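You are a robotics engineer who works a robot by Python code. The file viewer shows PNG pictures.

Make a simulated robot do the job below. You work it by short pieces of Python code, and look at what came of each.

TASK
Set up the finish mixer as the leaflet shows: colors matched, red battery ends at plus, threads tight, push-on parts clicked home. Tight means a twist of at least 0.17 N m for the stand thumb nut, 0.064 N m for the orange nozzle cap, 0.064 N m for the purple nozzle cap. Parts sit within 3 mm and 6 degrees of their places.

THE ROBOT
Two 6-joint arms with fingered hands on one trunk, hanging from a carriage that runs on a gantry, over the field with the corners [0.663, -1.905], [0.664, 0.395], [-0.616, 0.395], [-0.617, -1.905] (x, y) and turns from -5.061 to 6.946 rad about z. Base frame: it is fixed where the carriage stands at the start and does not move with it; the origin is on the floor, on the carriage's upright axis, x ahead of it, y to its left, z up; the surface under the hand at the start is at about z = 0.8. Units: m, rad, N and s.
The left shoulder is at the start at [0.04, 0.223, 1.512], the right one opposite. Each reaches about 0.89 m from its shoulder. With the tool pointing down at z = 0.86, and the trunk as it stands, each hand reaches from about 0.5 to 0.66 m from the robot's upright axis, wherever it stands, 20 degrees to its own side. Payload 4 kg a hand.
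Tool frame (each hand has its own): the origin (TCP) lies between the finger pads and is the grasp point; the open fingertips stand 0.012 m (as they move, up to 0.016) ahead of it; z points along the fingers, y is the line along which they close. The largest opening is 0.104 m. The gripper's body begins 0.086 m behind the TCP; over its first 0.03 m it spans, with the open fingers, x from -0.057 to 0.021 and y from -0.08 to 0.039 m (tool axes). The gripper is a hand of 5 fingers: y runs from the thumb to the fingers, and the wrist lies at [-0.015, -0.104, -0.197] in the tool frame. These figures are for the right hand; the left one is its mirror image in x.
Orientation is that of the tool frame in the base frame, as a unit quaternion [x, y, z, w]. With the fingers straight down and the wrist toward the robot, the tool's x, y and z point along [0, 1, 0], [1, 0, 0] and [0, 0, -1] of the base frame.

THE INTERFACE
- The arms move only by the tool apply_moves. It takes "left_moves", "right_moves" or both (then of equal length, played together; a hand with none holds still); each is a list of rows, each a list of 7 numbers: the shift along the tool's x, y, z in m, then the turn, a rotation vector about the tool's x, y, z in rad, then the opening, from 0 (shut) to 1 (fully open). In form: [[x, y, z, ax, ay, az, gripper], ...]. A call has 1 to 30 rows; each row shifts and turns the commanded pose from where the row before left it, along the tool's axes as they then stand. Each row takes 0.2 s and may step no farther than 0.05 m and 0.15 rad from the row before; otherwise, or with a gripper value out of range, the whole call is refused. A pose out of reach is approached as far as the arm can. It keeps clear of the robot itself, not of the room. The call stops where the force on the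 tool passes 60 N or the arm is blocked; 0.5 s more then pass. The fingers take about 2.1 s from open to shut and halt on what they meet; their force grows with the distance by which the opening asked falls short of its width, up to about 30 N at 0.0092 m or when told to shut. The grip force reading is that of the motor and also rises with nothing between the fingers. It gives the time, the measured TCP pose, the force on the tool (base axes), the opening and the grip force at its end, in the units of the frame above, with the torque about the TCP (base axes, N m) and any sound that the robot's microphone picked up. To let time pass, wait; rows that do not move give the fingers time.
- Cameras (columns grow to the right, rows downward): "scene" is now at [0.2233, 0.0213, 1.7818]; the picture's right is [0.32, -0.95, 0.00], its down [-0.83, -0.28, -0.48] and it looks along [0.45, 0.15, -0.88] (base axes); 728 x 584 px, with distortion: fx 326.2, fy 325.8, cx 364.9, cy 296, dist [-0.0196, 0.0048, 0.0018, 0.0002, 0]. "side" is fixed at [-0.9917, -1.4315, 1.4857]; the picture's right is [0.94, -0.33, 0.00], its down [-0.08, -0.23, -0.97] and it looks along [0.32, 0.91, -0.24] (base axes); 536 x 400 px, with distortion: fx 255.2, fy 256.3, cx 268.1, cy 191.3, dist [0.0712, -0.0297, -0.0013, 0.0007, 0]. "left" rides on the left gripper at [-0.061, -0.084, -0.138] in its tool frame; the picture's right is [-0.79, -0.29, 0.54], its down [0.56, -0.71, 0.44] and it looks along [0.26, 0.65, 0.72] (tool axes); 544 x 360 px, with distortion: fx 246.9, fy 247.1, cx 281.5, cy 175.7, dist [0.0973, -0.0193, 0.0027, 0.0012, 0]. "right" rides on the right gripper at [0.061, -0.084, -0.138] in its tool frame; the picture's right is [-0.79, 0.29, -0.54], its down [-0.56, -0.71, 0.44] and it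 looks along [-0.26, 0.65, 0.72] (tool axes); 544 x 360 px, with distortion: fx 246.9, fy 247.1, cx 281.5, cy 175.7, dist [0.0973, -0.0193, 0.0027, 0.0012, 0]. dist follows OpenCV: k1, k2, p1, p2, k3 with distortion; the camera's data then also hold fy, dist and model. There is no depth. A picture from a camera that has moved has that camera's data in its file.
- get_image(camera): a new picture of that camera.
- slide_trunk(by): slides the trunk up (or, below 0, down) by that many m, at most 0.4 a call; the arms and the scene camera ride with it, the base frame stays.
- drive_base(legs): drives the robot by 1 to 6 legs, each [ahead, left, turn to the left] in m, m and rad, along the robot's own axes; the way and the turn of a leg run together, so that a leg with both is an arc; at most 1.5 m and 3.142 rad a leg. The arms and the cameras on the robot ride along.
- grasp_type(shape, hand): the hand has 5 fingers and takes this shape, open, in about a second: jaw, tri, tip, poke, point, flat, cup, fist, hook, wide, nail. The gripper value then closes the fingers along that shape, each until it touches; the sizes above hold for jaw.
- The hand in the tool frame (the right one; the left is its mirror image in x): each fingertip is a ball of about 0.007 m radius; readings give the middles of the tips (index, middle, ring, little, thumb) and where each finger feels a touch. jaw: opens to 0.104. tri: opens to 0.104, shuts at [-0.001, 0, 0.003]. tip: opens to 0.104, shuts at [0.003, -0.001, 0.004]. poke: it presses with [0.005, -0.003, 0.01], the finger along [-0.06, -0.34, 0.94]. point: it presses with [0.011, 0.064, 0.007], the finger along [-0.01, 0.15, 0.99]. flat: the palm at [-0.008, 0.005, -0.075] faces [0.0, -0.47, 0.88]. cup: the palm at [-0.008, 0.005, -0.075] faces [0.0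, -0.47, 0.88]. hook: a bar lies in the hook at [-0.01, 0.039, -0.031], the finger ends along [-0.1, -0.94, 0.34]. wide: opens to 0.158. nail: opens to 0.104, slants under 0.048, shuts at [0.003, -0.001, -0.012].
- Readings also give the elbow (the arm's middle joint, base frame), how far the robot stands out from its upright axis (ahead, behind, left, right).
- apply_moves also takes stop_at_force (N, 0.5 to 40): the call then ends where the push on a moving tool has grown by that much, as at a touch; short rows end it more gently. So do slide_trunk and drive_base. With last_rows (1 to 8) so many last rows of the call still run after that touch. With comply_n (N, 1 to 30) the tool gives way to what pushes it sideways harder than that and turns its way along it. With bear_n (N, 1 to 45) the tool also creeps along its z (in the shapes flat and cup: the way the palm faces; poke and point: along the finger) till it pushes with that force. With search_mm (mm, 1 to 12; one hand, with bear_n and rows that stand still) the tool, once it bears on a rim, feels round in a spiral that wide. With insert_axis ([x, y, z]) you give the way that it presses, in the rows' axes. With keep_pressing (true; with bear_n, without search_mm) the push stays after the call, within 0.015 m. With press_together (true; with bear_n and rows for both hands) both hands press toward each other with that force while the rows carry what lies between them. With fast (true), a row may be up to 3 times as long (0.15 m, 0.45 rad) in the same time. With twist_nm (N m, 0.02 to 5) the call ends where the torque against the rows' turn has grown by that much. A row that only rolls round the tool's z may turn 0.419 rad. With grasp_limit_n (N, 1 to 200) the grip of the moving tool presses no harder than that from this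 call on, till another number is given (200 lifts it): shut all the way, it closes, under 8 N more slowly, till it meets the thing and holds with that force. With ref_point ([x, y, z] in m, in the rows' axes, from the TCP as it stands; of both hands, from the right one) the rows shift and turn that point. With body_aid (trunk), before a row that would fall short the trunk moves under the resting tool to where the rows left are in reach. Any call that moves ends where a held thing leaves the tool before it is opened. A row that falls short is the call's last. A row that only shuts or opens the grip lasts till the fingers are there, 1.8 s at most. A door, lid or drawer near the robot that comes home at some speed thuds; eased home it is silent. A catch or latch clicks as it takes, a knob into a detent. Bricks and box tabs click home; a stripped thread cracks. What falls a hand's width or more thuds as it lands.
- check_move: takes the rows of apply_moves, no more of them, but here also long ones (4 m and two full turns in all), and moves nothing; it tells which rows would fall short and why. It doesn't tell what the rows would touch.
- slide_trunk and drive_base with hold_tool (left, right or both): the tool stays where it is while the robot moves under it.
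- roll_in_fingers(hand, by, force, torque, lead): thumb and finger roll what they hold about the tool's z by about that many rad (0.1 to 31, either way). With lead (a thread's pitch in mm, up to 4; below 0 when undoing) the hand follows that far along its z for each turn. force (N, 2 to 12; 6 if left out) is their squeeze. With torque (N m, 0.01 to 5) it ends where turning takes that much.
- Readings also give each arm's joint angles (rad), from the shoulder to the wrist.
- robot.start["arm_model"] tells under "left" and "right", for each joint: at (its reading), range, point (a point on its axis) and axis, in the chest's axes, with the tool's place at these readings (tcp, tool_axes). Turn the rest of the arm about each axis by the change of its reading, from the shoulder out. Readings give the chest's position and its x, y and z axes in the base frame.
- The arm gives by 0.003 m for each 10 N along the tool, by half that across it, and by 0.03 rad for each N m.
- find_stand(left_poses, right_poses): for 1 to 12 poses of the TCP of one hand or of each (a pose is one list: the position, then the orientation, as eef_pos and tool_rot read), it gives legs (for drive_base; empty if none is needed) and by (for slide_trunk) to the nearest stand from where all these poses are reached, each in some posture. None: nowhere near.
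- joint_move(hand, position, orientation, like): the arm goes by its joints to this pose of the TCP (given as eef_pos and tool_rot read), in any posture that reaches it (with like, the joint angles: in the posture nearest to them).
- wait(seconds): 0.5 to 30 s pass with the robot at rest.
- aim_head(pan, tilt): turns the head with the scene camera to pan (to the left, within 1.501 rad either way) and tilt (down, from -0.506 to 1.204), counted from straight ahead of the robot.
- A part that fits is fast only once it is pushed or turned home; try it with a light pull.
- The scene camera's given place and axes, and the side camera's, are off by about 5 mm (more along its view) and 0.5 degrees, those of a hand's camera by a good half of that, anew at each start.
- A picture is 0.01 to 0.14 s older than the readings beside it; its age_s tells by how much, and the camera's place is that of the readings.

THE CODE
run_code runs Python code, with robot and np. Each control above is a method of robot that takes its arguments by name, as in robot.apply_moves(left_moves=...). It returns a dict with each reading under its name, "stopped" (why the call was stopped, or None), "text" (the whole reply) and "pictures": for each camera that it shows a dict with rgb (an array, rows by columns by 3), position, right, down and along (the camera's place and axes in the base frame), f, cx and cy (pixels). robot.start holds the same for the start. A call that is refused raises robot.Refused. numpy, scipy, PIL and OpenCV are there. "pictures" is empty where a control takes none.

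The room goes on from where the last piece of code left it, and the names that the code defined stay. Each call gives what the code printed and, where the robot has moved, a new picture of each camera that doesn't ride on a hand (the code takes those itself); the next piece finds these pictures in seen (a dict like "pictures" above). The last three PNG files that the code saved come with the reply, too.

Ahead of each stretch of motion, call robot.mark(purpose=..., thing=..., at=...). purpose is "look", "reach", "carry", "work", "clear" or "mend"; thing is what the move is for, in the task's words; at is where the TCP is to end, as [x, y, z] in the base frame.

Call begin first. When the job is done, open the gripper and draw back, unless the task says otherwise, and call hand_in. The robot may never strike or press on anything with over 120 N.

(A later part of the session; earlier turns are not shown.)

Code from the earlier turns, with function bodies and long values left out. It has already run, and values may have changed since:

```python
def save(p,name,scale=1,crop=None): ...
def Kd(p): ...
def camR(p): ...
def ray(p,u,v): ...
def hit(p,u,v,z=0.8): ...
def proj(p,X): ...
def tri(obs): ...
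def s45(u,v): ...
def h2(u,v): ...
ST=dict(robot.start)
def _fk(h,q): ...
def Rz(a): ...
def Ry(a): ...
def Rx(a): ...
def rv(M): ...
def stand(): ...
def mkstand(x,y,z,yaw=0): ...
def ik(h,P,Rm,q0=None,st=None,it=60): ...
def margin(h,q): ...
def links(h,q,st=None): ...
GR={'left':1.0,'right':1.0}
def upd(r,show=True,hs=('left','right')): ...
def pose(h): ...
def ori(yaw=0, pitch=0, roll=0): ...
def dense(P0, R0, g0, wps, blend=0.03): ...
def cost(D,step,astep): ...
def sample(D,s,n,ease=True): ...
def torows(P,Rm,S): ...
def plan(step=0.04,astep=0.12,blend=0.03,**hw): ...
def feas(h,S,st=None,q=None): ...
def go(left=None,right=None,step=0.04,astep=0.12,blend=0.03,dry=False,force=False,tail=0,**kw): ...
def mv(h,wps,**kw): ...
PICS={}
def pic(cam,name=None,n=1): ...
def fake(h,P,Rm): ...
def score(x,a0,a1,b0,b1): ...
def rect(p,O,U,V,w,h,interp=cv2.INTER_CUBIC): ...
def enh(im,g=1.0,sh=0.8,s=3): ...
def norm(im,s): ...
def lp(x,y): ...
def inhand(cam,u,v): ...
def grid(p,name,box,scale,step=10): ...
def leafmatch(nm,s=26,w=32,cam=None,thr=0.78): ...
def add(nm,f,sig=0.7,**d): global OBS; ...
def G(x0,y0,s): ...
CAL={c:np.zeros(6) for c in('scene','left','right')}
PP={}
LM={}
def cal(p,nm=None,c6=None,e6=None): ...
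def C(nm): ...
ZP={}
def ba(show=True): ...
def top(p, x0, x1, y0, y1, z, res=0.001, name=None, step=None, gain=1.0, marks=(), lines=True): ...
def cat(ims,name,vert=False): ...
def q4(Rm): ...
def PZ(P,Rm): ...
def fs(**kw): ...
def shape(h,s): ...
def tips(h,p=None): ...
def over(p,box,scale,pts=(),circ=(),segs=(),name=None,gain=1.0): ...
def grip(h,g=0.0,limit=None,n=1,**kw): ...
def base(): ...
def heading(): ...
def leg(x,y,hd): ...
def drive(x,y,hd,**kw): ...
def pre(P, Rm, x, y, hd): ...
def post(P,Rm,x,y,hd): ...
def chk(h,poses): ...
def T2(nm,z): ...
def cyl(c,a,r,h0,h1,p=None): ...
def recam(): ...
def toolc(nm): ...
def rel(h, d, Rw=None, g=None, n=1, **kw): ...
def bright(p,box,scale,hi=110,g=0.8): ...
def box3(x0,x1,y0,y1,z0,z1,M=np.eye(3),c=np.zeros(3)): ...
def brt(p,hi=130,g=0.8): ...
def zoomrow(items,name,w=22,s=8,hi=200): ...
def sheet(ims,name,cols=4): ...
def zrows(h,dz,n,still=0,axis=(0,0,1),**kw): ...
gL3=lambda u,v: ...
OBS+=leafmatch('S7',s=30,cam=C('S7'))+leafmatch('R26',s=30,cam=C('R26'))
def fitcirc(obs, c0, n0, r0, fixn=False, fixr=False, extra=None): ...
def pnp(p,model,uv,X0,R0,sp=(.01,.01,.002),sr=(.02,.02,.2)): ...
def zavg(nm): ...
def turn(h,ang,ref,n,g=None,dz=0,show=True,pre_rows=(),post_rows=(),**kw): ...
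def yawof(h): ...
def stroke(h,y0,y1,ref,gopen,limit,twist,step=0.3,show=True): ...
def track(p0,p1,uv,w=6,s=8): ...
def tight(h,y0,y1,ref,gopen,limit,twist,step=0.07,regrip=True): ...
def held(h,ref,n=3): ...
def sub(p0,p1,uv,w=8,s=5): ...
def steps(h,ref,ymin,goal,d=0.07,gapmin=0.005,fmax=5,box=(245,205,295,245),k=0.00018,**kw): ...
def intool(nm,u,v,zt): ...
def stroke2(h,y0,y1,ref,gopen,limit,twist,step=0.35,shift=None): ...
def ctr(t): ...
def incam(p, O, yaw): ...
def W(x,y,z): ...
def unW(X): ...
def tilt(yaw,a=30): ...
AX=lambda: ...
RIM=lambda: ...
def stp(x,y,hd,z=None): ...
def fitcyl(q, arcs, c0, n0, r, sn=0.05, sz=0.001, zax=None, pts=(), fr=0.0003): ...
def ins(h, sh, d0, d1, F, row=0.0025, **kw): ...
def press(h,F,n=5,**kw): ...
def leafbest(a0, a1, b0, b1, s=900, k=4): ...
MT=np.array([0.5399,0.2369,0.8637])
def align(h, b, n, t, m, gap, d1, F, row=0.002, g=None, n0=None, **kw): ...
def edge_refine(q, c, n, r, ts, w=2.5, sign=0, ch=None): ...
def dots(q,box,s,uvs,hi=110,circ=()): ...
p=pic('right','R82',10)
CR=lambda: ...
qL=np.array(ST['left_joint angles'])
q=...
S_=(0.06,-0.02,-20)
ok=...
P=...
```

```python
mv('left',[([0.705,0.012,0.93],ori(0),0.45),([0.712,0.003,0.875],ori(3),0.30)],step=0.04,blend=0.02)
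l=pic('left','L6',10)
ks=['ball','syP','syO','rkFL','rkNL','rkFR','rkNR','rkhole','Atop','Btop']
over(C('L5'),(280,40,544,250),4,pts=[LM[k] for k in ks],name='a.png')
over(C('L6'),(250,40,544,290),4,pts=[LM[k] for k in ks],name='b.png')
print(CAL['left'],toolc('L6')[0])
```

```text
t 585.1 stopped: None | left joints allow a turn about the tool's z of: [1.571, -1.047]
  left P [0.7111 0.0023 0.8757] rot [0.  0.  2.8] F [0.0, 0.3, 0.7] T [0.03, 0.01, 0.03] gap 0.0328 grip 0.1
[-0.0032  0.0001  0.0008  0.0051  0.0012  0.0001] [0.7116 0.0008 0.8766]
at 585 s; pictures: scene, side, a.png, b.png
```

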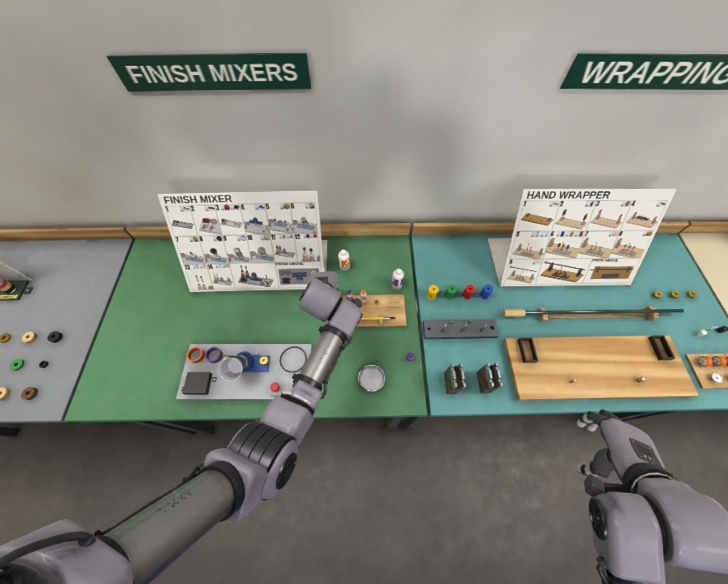

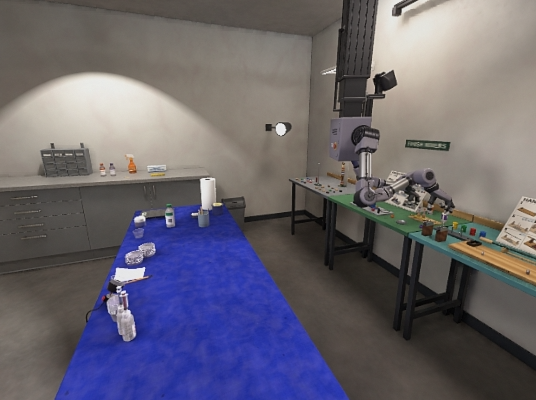

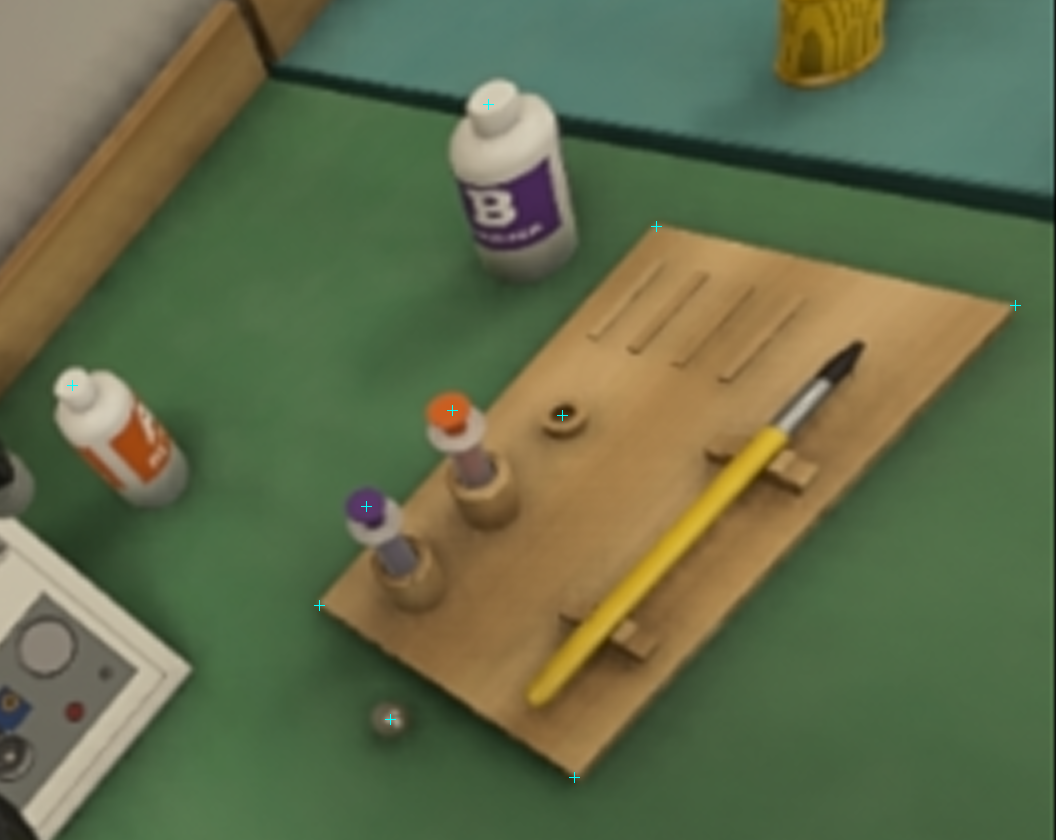

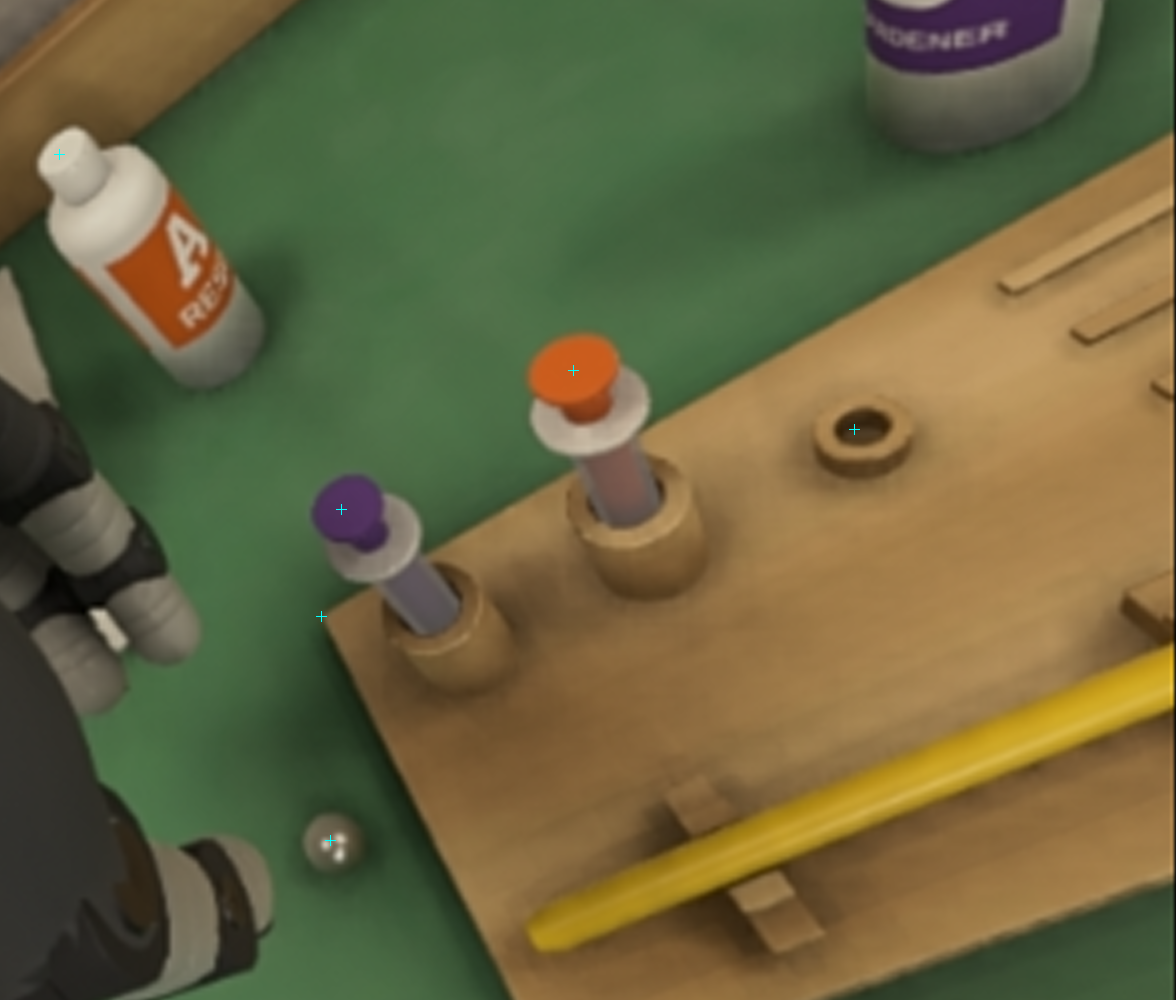

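```python
add('L5',G(280,40,4),ball=(389,719),syP=(366,507),syO=(449,411),rkFL=(319,606),rkNL=(577,779),rkFR=(655,225),rkNR=(1017,305),rkhole=(564,414),Atop=(75,384),Btop=(492,99))
add('L6',G(250,40,4),ball=(334,844),syP=(348,509),syO=(574,369),rkFL=(324,620),rkhole=(862,427),Atop=(66,154))
for nm in('L5','L6','S23'):
    gd=leafmatch(nm);print(nm,len(gd));OBS=[o for o in OBS if not(o[0]==nm and o[1][:2]=='lf')]+gd
print({k:v for k,v in ZP.items() if k[0][:2]!='lf'})
ba(show=False)
print(CAL);print({k:LM[k].round(4) for k in ks},PP['L5'],PP['L6'])
q=C('L6');P,Rm=toolc('L6');print(P,pose('left')[0],hit(q,*G(250,40,4)(334,844),0.807))
over(brt(q,130),(315,232,352,270),16,circ=[(hit(q,*G(250,40,4)(334,844),0.807),0.007)],name='a.png')
```

```text
Traceback (most recent call last):
  File "code164", line 4, in <module>
    gd=leafmatch(nm);print(nm,len(gd));OBS=[o for o in OBS if not(o[0]==nm and o[1][:2]=='lf')]+gd
  File "code11", line 10, in leafmatch
    c=cv2.matchTemplate(im[Y-w-s:Y+w+s+1,X-w-s:X+w+s+1],ref[y-w:y+w+1,x-w:x+w+1],cv2.TM_CCOEFF_NORMED)
                                                        ~~~^^^^^^^^^^^^^^^^^^^^^
IndexError: too many indices for array: array is 1-dimensional, but 2 were indexed
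at 585 s; pictures: none, as the robot has not moved
```

```python
print({k:v for k,v in ZP.items() if k[0][:2]!='lf'})
old={k:v.copy() for k,v in CAL.items()}
ba(show=False)
print({k:(CAL[k].round(4),(CAL[k]-old[k]).round(4)) for k in CAL});print({k:LM[k].round(4) for k in ks},PP['L5'],PP['L6'])
q=C('L6');P,Rm=toolc('L6');print(P,pose('left')[0],hit(q,*G(250,40,4)(334,844),0.807))
over(brt(q,130),(315,232,352,270),16,circ=[(hit(q,*G(250,40,4)(334,844),0.807),0.007)],name='a.png')
```

```text
{}
{'scene': (array([ 0.0024, -0.0027,  0.0065, -0.0067,  0.0025, -0.0073]), array([-0.0001, -0.0003, -0.0001, -0.0002,  0.0002,  0.0003])), 'left': (array([-0.0032,  0.0001,  0.001 ,  0.0054,  0.0012,  0.0002]), array([-0.    ,  0.    ,  0.0003,  0.0003,  0.    ,  0.0001])), 'right': (array([ 0.0035,  0.001 , -0.0045,  0.0035, -0.004 ,  0.0031]), array([ 0.0001, -0.0002,  0.    , -0.0007, -0.    , -0.0001]))}
{'ball': array([ 0.712 , -0.0005,  0.8059]), 'syP': array([ 0.7343, -0.0454,  0.876 ]), 'syO': array([ 0.7341, -0.0858,  0.8763]), 'rkFL': array([ 0.7608, -0.0203,  0.807 ]), 'rkNL': array([ 0.6581, -0.0205,  0.8055]), 'rkFR': array([ 0.7616, -0.2109,  0.807 ]), 'rkNR': array([ 0.6574, -0.2104,  0.8089]), 'rkhole': array([ 0.7343, -0.1252,  0.8159]), 'Atop': array([ 0.8691, -0.0274,  0.8847]), 'Btop': array([ 0.7982, -0.1898,  0.8851])} [-0.     -0.0001 -0.0001  0.      0.0003  0.0001] [ 0.0002  0.0003  0.      0.0005 -0.0005  0.0001]
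[0.7119 0.0011 0.8768] [0.7111 0.0023 0.8757] [ 0.7113 -0.0007  0.807 ]
at 585 s; pictures: a.png
```

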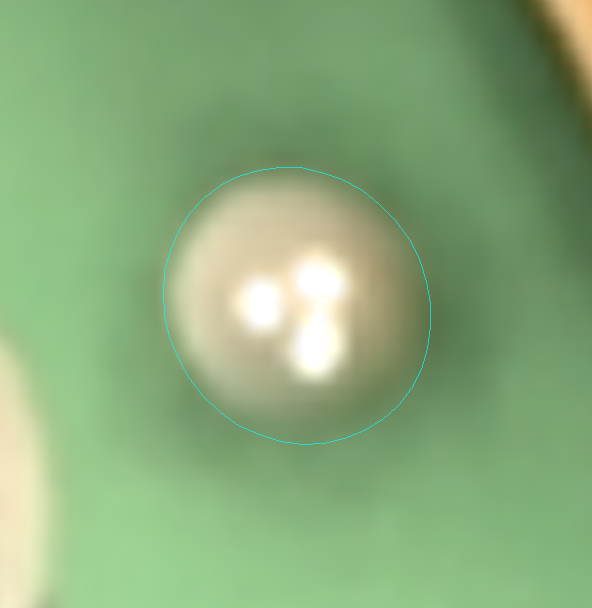

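```python
Pm=(toolc('L6')[0]+pose('left')[0])/2
B=np.array([0.7117,-0.0006,0.8063]);Rm=pose('left')[1]
d=Rm.T@(np.array([B[0],B[1],0.8125])-np.array([toolc('L6')[0][0],toolc('L6')[0][1],Pm[2]]))-[0.0013,0.0005,0];print(d)
rows=[[d[0]*.6,d[1]*.6,0.02,0,0,0,0.28],[d[0]*.4,d[1]*.4,0.022,0,0,0,0.26],[0,0,d[2]-0.042-0.008,0,0,0,0.25]]
upd(robot.apply_moves(left_moves=[[float(x) for x in r] for r in rows]),hs=('left',));GR['left']=0.25
p=pic('left','L7',8);q=C('L7');P,Rm=toolc('L7')
over(brt(q,130),(265,185,345,265),11,circ=[(B,0.0063)],name='a.png');print(P,ST['left_fingertips'])
```

```text
[-0.003  -0.0008  0.0637]
t 586.1 stopped: None | left joints allow a turn about the tool's z of: [1.222, -0.698]
  left P [ 0.7116 -0.0018  0.8197] rot [0.  0.  2.8] F [0.1, 0.3, -0.5] T [-0.01, 0.0, 0.0] gap 0.026 grip 0.1
[ 0.7121 -0.0005  0.82  ] [[-0.0073, 0.0203, 0.0037], [0.0108, 0.0198, 0.0041], [0.0255, -0.0064, -0.0545], [0.0422, -0.0099, -0.0622], [-0.0001, -0.0195, 0.0035]]
at 586 s; pictures: scene, side, a.png
```

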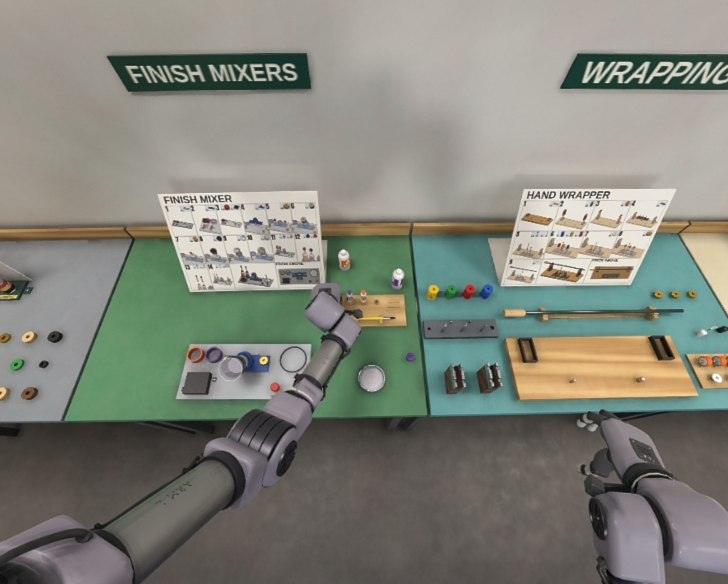

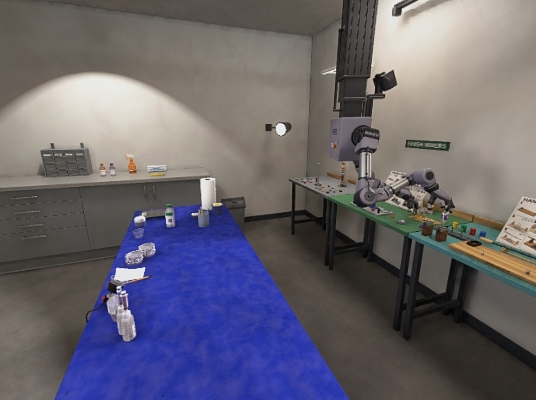

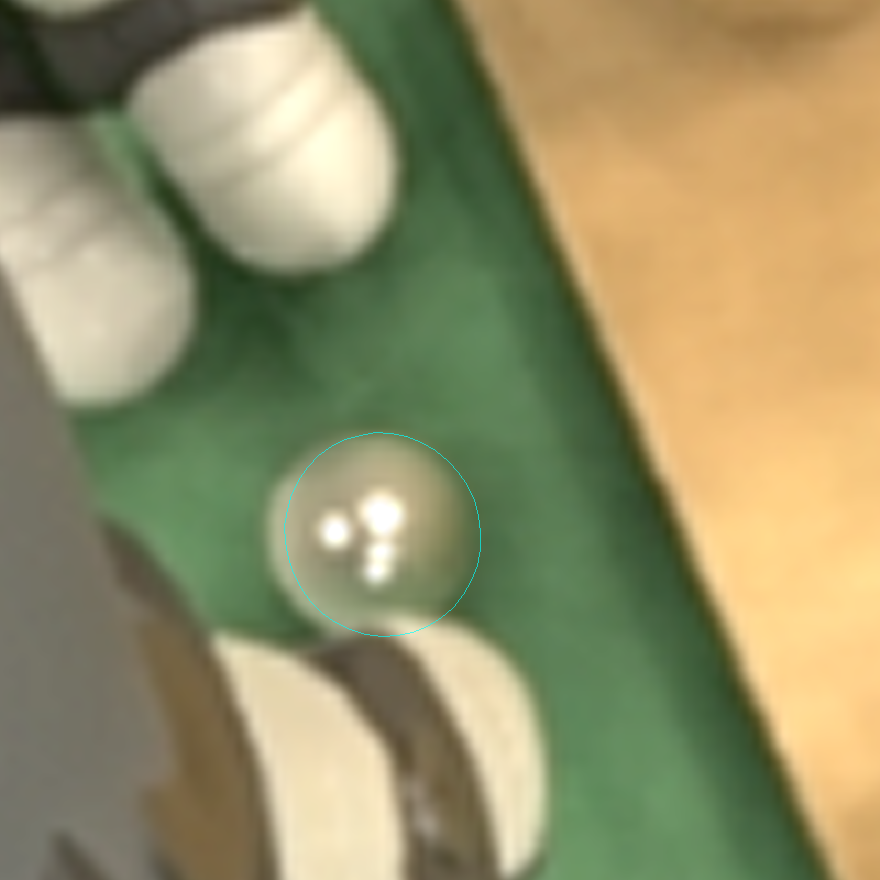

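```python
zrows('left',0.0095,4,stop_at_force=2.5)
grip('left',0,limit=7,n=3)
p=pic('left','L8',8);bright(p,(265,185,345,265),11,130).save('a.png')
```

```text
t 587.7 stopped: stopped in row 4 (left hand): the force on the tool changed by as much as was asked; the commanded pose now lies on the row's line, as far along as the tool got | left joints allow a turn about the tool's z of: [1.222, -0.698] | stopped in row 4 (left hand): the force on the tool changed by as much as was asked; the commanded pose now lies on the row's line, as far along as the tool got
  left P [ 0.7125 -0.0021  0.8119] rot [-0.1 -0.1  2.8] F [-0.5, -0.3, 1.6] T [-0.01, 0.03, 0.01] gap 0.026 grip 0.2
t 589.0 stopped: None | left joints allow a turn about the tool's z of: [1.222, -0.698]
  left P [ 0.7123 -0.002   0.8133] rot [-0.1 -0.1  2.8] F [0.6, 0.7, 0.9] T [0.02, 0.01, 0.0] gap 0.0043 grip 4.6
    left_mean force: [-0.04, 0.05, 0.7]
    left_touch: [[-0.0027, 0.0042, 0.0052], [0.0063, 0.0027, 0.0045], -, -, [-0.0003, -0.0078, 0.0045]]
   tips [[-0.0067, 0.0084, 0.0038], [0.0102, 0.0072, 0.0035]] [-0.0004, -0.014, 0.0036]
at 589 s; pictures: scene, side, a.png
```

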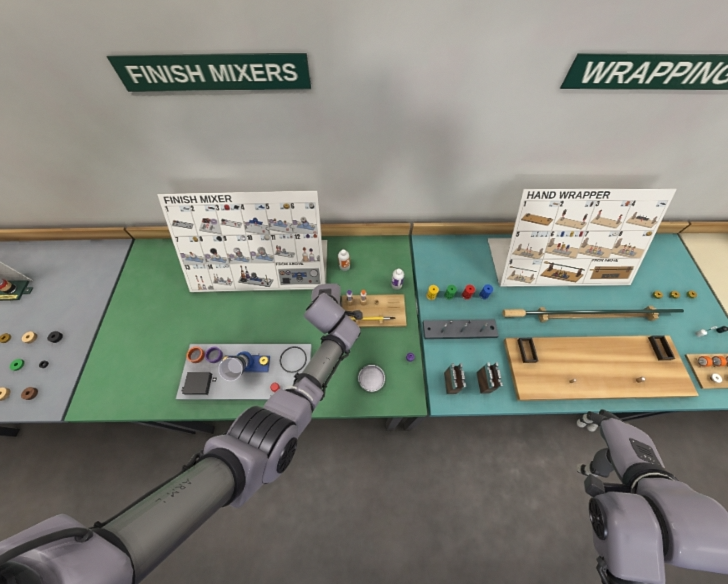

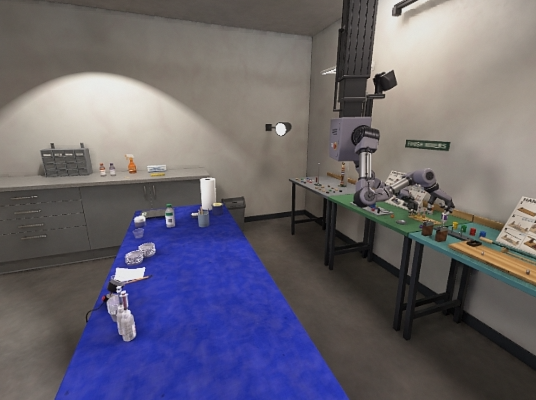

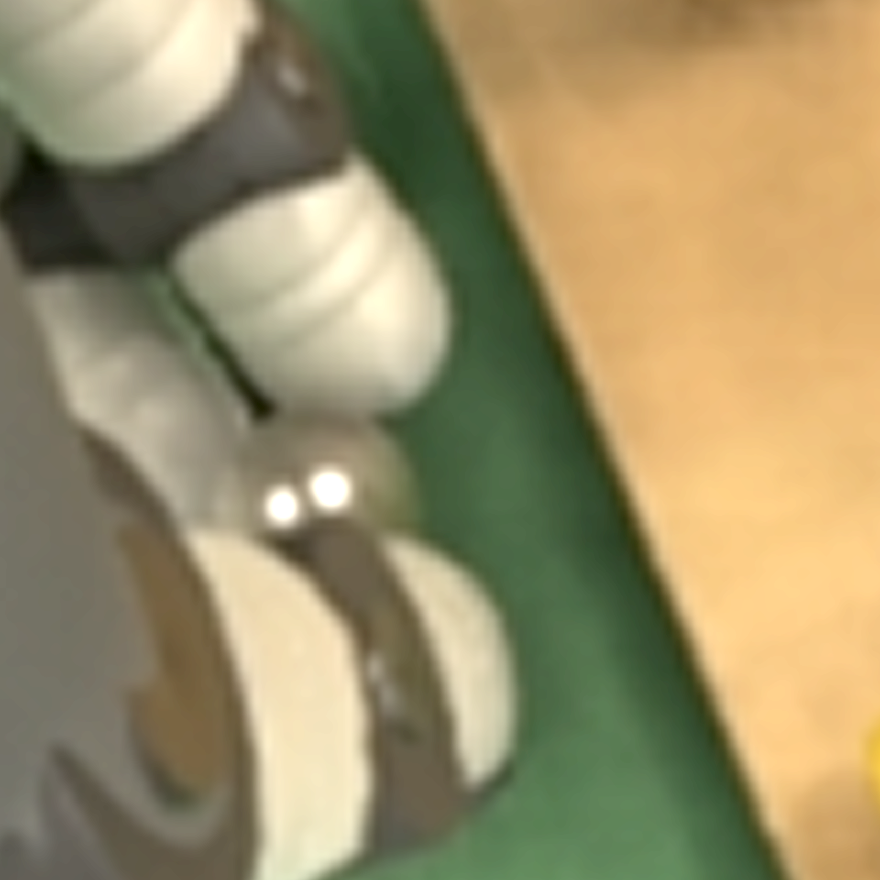

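```python
robot.mark(purpose='carry',thing='steel ball',at=[float(x) for x in CR()-AX()*0.01])
r=zrows('left',-0.016,2)
if r.get('left_touch') and sum(t is not None and t!='-' for t in r['left_touch'])>=3:
    P,Rm=pose('left')
    mv('left',[(P+[0,0.004,0.065],Rm,0),([0.64,0.10,0.97],tilt(4,10),0),(CR()+AX()*0.06,tilt(3,28),0),(CR()+AX()*0.022,tilt(3,28),0)],step=0.035,blend=0.025)
    p=pic('left','L9',8);q=C('L9')
    over(brt(q,150),(240,160,380,300),7,circ=[(CR(),0.0285,AX())],name='a.png');print(toolc('L9')[0])
```

```text
t 589.9 stopped: None | left joints allow a turn about the tool's z of: [1.396, -0.698]
  left P [ 0.7106 -0.0004  0.8283] rot [-0.1 -0.1  2.8] F [-0.6, 0.1, -0.8] T [0.02, 0.02, 0.02] gap 0.0033 grip 5.9
    left_touch: [[-0.0032, 0.0043, 0.0039], [0.0053, 0.0037, 0.0045], -, -, [-0.0002, -0.0057, 0.005]]
t 593.2 stopped: None | left joints allow a turn about the tool's z of: [1.047, -2.443]
  left P [0.4983 0.237  0.9384] rot [ -0.8 -27.8   1.9] F [0.0, 0.8, -0.3] T [-0.05, -0.02, -0.03] gap 0.0033 grip 6.9
    left_touch: [[-0.0032, 0.0053, 0.0051], [0.0056, 0.0038, 0.0051], -, -, [-0.0003, -0.0049, 0.0049]]
[0.4972 0.2377 0.9401]
at 593 s; pictures: scene, side, a.png
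```

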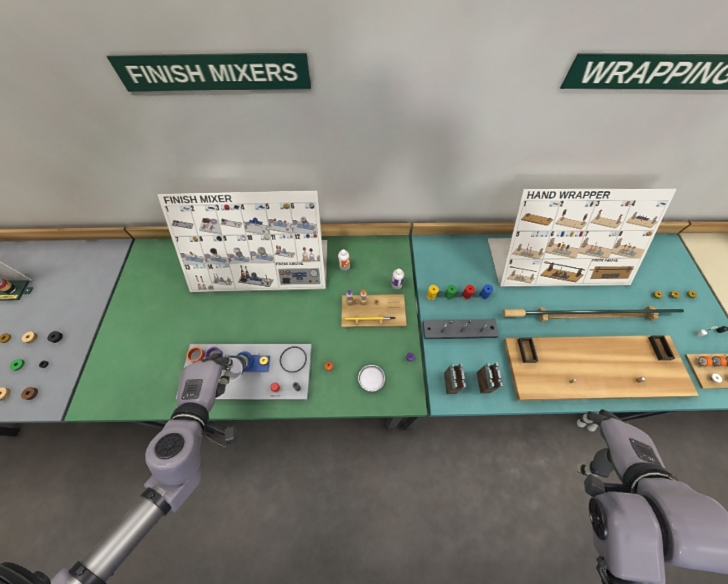

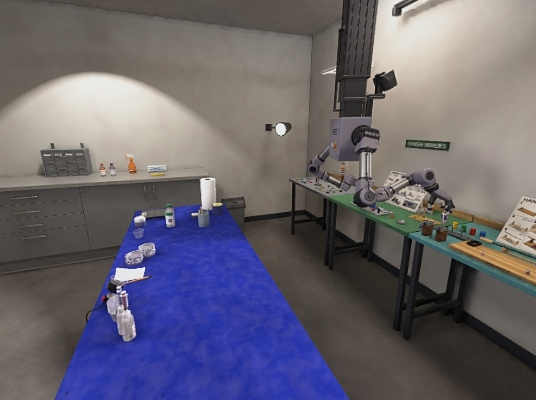

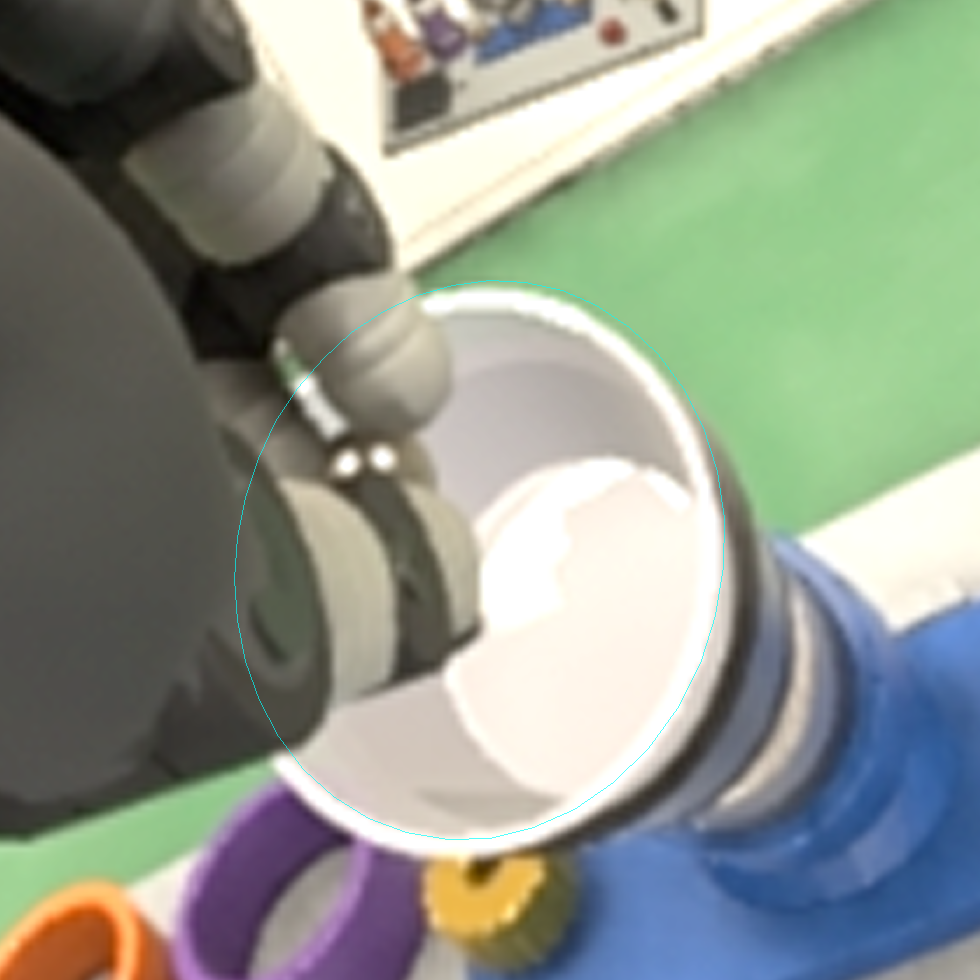

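```python
r=upd(robot.apply_moves(left_moves=[[-0.0003,-0.0003,0.0078,0,0,0,0]]*3,stop_at_force=2),hs=('left',))
robot.mark(purpose='clear',thing='steel ball',at=[float(x) for x in CR()+AX()*0.04])
upd(robot.apply_moves(left_moves=[[0,0,0,0,0,0,0.16],[0,0,0,0,0,0,0.16],[0,0,0,0,0,0,0.16],[0,0,-0.02,0,0,0,0.17],[0,0,-0.025,0,0,0,0.25]]),hs=('left',));GR['left']=0.25
p=pic('left','L10',8);bright(p,(260,170,400,310),7,180).save('a.png')
```

```text
t 594.9 stopped: stopped in row 3 (left hand): the force on the tool changed by as much as was asked; the commanded pose now lies on the row's line, as far along as the tool got | left joints allow a turn about the tool's z of: [0.873, -2.443] | stopped in row 3 (left hand): the force on the tool changed by as much as was asked; the commanded pose now lies on the row's line, as far along as the tool got
  left P [0.5057 0.2362 0.921 ] rot [ -1.  -27.8   1.7] F [0.9, -0.3, -0.3] T [0.02, -0.01, 0.01] gap 0.0022 grip 7.2
t 597.1 stopped: None | left joints allow a turn about the tool's z of: [1.396, -2.269]
  left P [0.4837 0.2346 0.9617] rot [ -1.  -27.7   1.7] F [-0.3, 0.3, -0.3] T [0.01, 0.0, 0.0] gap 0.0288 grip 0.0
at 597 s; pictures: scene, side, a.png
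```

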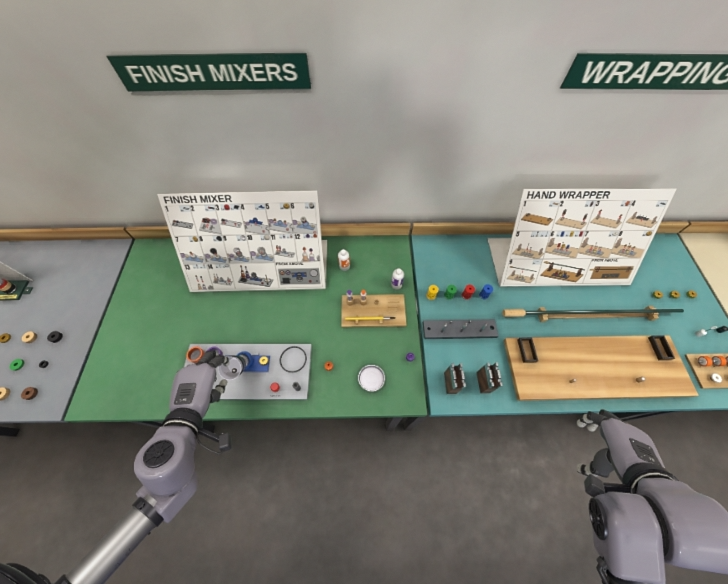

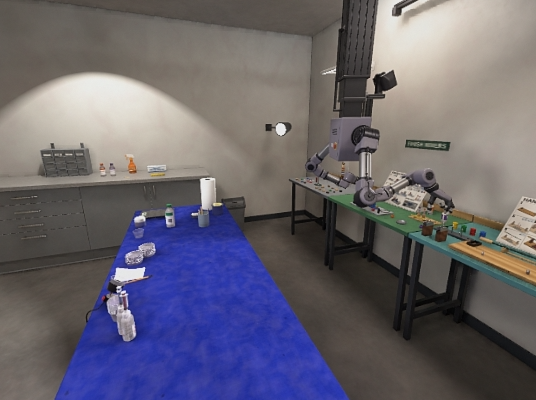

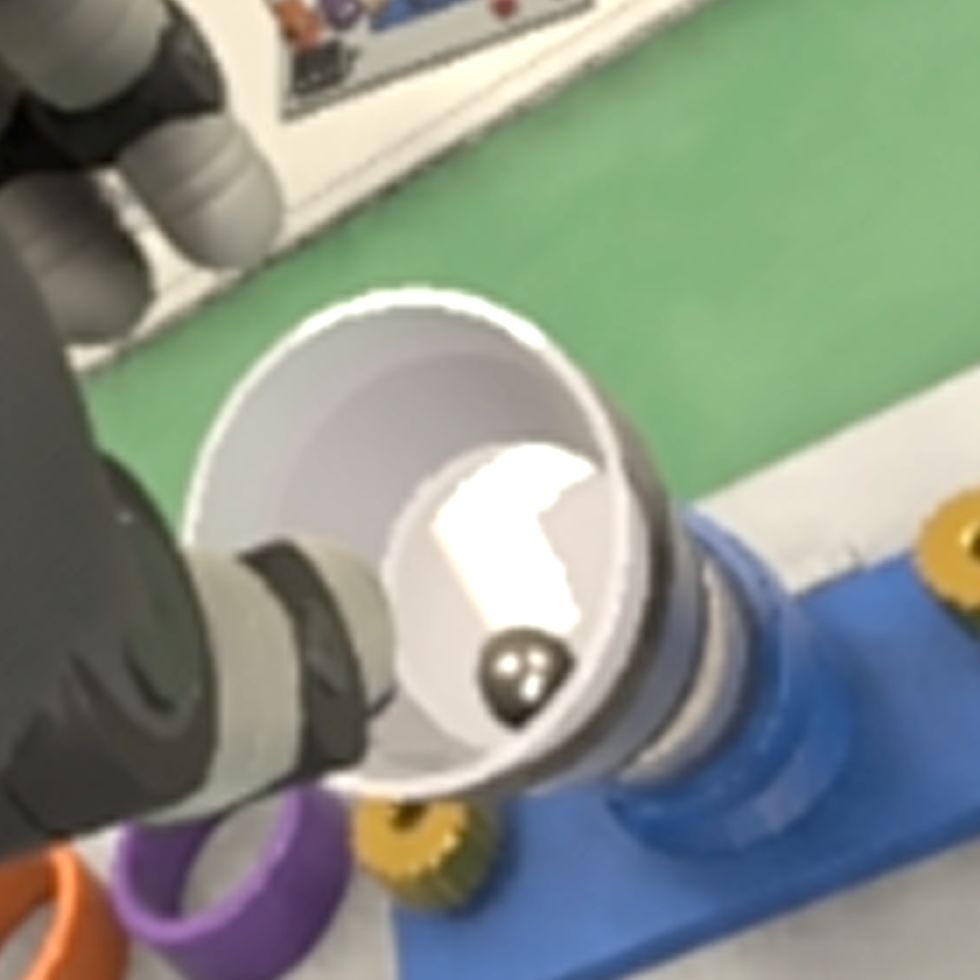

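```python
s=pic('scene','S24',12)
cat(leafbest(0.66,0.99,0.46,0.72,520,2),'a.png',True)
cat(leafbest(0.03,0.68,0.70,0.99,480,2),'b.png',True)
cat([bright(PICS['L6'],(252,62,325,145),8,190,1),bright(PICS['L5'],(380,52,435,118),10,190,1)],'c.png')
```

```text
[(3415, 'L9'), (3128, 'L10')]
[(6483, 'S8'), (4892, 'S17')]
at 597 s; pictures: a.png, b.png, c.png
```

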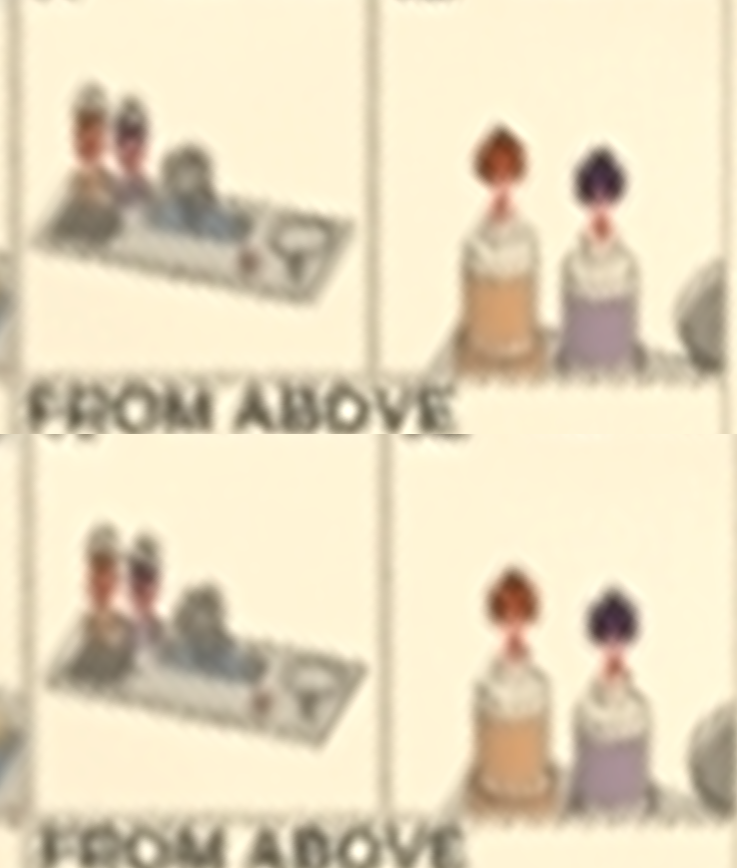

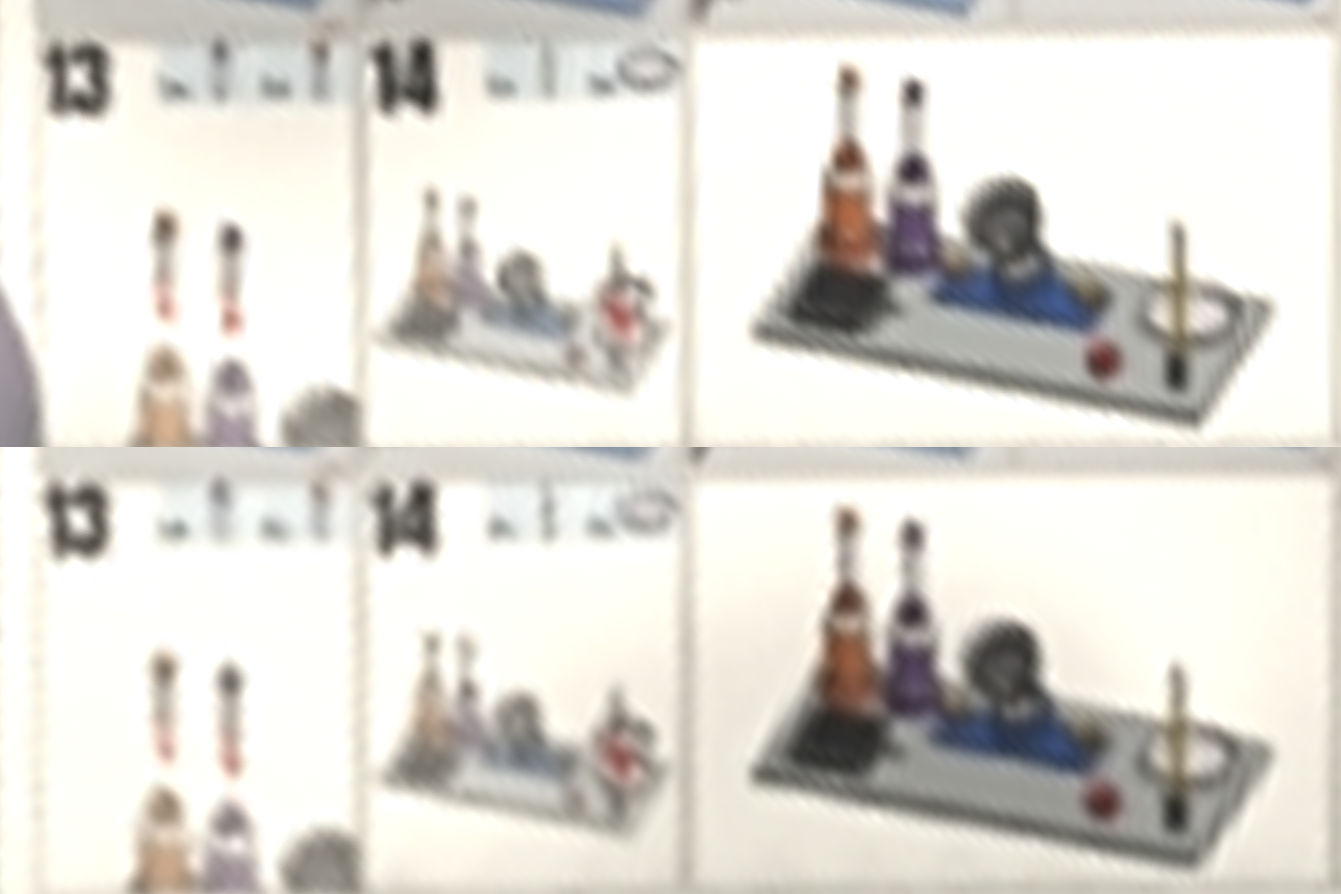

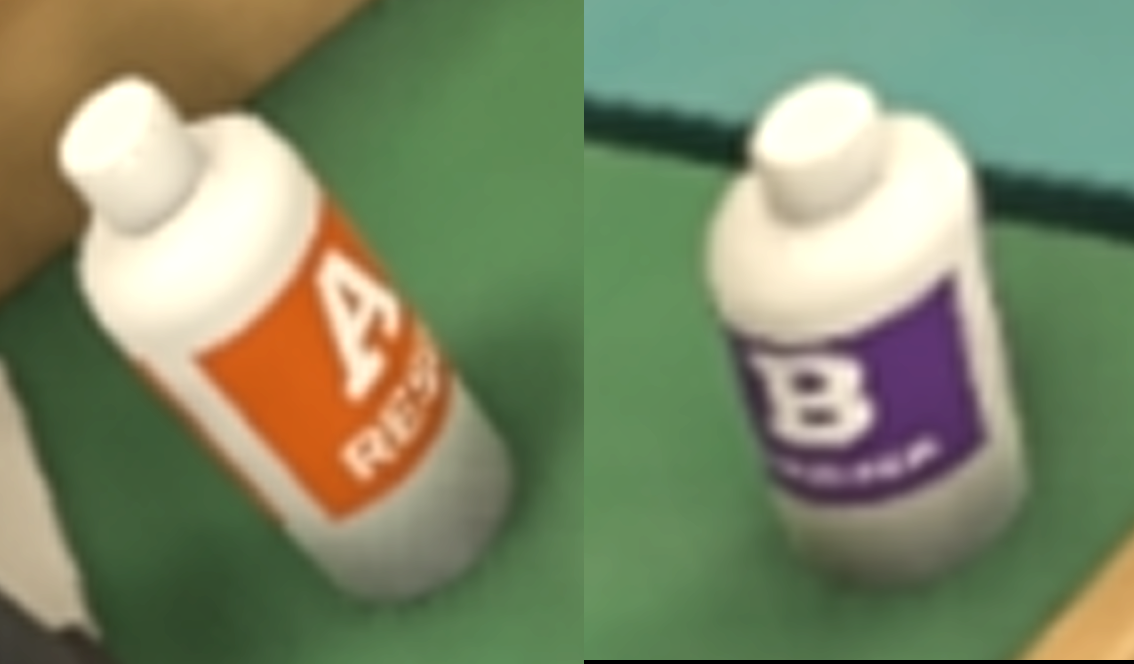

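```python
def bottle(q,c,z0=0.80,rb=0.017,hs=0.066,rn=0.008,hn=0.073,ht=0.085,n=(0,0,1)):
    c=np.array([c[0],c[1],z0]);c1,s1=cyl(c,n,rb,0,hs,q);c2,s2=cyl(c,n,rn,hn,ht,q);return dict(circ=c1+c2,segs=s1+s2)
def around(q,X,w,s,hi=190,**kw):
    u,v=proj(q,X);u,v=int(u),int(v);return over(brt(q,hi,1),(u-w,v-w,u+w,v+w),s,**kw)
A0=LM['Atop'];B0=LM['Btop']
def seen_in(X,k=6,cams='LRS'):
    o=[]
    for n in PICS:
        if n[0] not in cams: continue
        q=C(n);d=(np.array(X)-q['position'])@camR(q)
        if d[2]<0.05 or abs(d[0]/d[2])>1.3: continue
        u,v=proj(q,X);hh,ww=q['rgb'].shape[:2]
        if 10<u<ww-10 and 10<v<hh-10 and not inhand(q['cam'],u,v): o.append((round(d[2]/q['f']*1000,2),n))
    return sorted(o)[:k]
print(seen_in(A0-[0,0,.03],12),seen_in(B0-[0,0,.03],12))
cat([around(C('L6'),A0-[0,0,.037],42,8,**bottle(C('L6'),A0)),around(C('L5'),B0-[0,0,.04],34,10,**bottle(C('L5'),B0))],'a.png')
print(seen_in([0.541,0.015,0.81],8),seen_in([0.562,-0.208,0.81],8))
```

```text
[(np.float64(0.93), 'L8'), (np.float64(0.95), 'L7'), (np.float64(1.11), 'L6'), (np.float64(1.58), 'R0'), (np.float64(1.76), 'L5'), (np.float64(1.8), 'R40'), (np.float64(1.86), 'L9'), (np.float64(1.95), 'L10'), (np.float64(2.29), 'S10'), (np.float64(2.29), 'S9'), (np.float64(2.46), 'S3'), (np.float64(2.46), 'S4')] [(np.float64(1.09), 'R10'), (np.float64(1.15), 'R4'), (np.float64(1.3), 'R3'), (np.float64(1.55), 'L5'), (np.float64(1.89), 'R46'), (np.float64(2.04), 'S10'), (np.float64(2.04), 'S9'), (np.float64(2.13), 'R41'), (np.float64(2.14), 'R40'), (np.float64(2.47), 'S6'), (np.float64(2.67), 'S5'), (np.float64(2.73), 'S1')]
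[(np.float64(1.21), 'R38'), (np.float64(2.15), 'S22'), (np.float64(2.2), 'S11'), (np.float64(2.2), 'S12'), (np.float64(2.2), 'S13'), (np.float64(2.2), 'S14'), (np.float64(2.2), 'S15'), (np.float64(2.28), 'S3')] [(np.float64(2.33), 'S6'), (np.float64(2.51), 'S1'), (np.float64(2.51), 'S2'), (np.float64(2.52), 'S5'), (np.float64(2.78), 'S23'), (np.float64(2.78), 'S24'), (np.float64(2.97), 'S0')]
at 597 s; pictures: a.png
```

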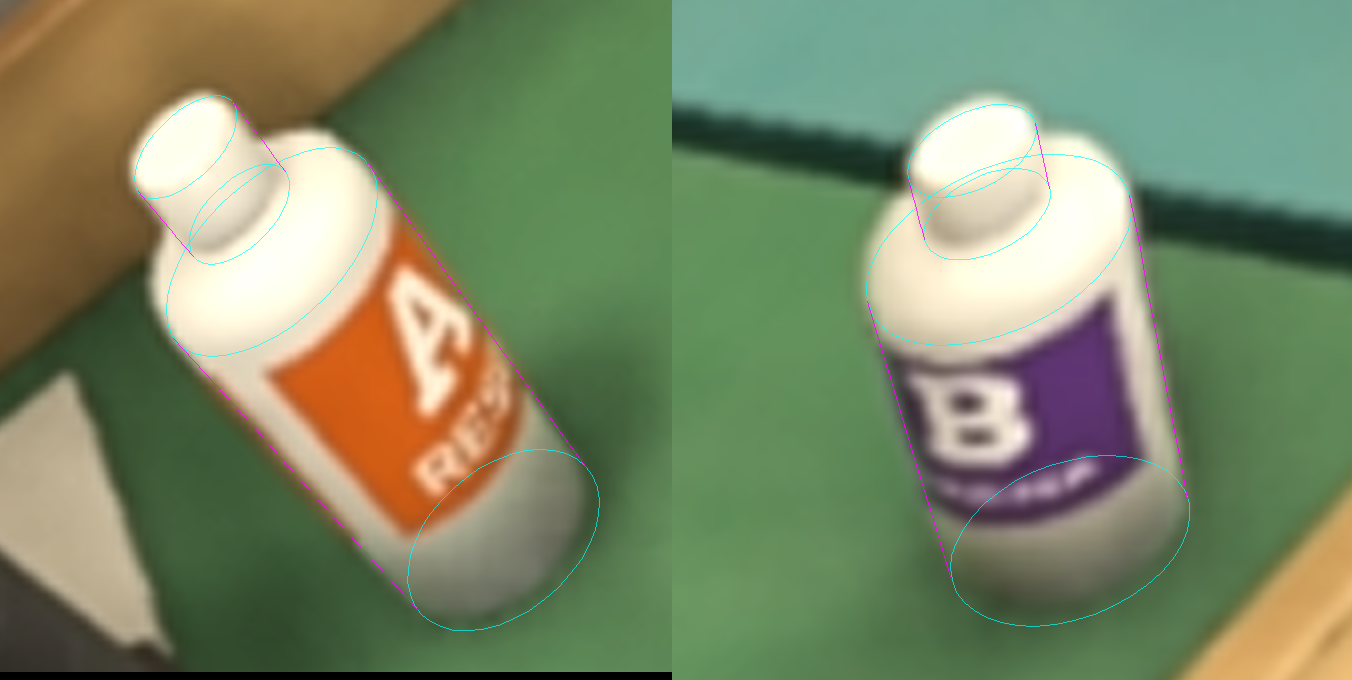

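```python
def ringfit(names,c0,r0,ch,sign,tr=range(0,360,15),w=2.5):
    c=np.array(c0,float);r=r0
    for it in range(2):
        ob=[]
        for nm,ts in names:
            q=C(nm);ob.append((q,edge_refine(q,c,[0,0,1],r,ts,w if it==0 else 1.5,sign=sign,ch=ch)))
        c,_,r=fitcirc(ob,c,[0,0,1],r,fixn=True)
    return c,r
OR=W(0.023,0.144,0.835);PR=W(0.023,0.094,0.835);print(OR,PR)
ims=[]
for nm in('R51','R62','R82'):
    q=C(nm);ims.append(around(q,(OR+PR)/2,75,4,150,circ=[(X,r,[0,0,1]) for X in(OR,PR) for r in(0.018,0.0222)]))
cat(ims[:2],'a.png');ims[2].save('b.png')
```

```text
[0.5787 0.3797 0.835 ] [0.5775 0.3298 0.835 ]
at 597 s; pictures: a.png, b.png
```

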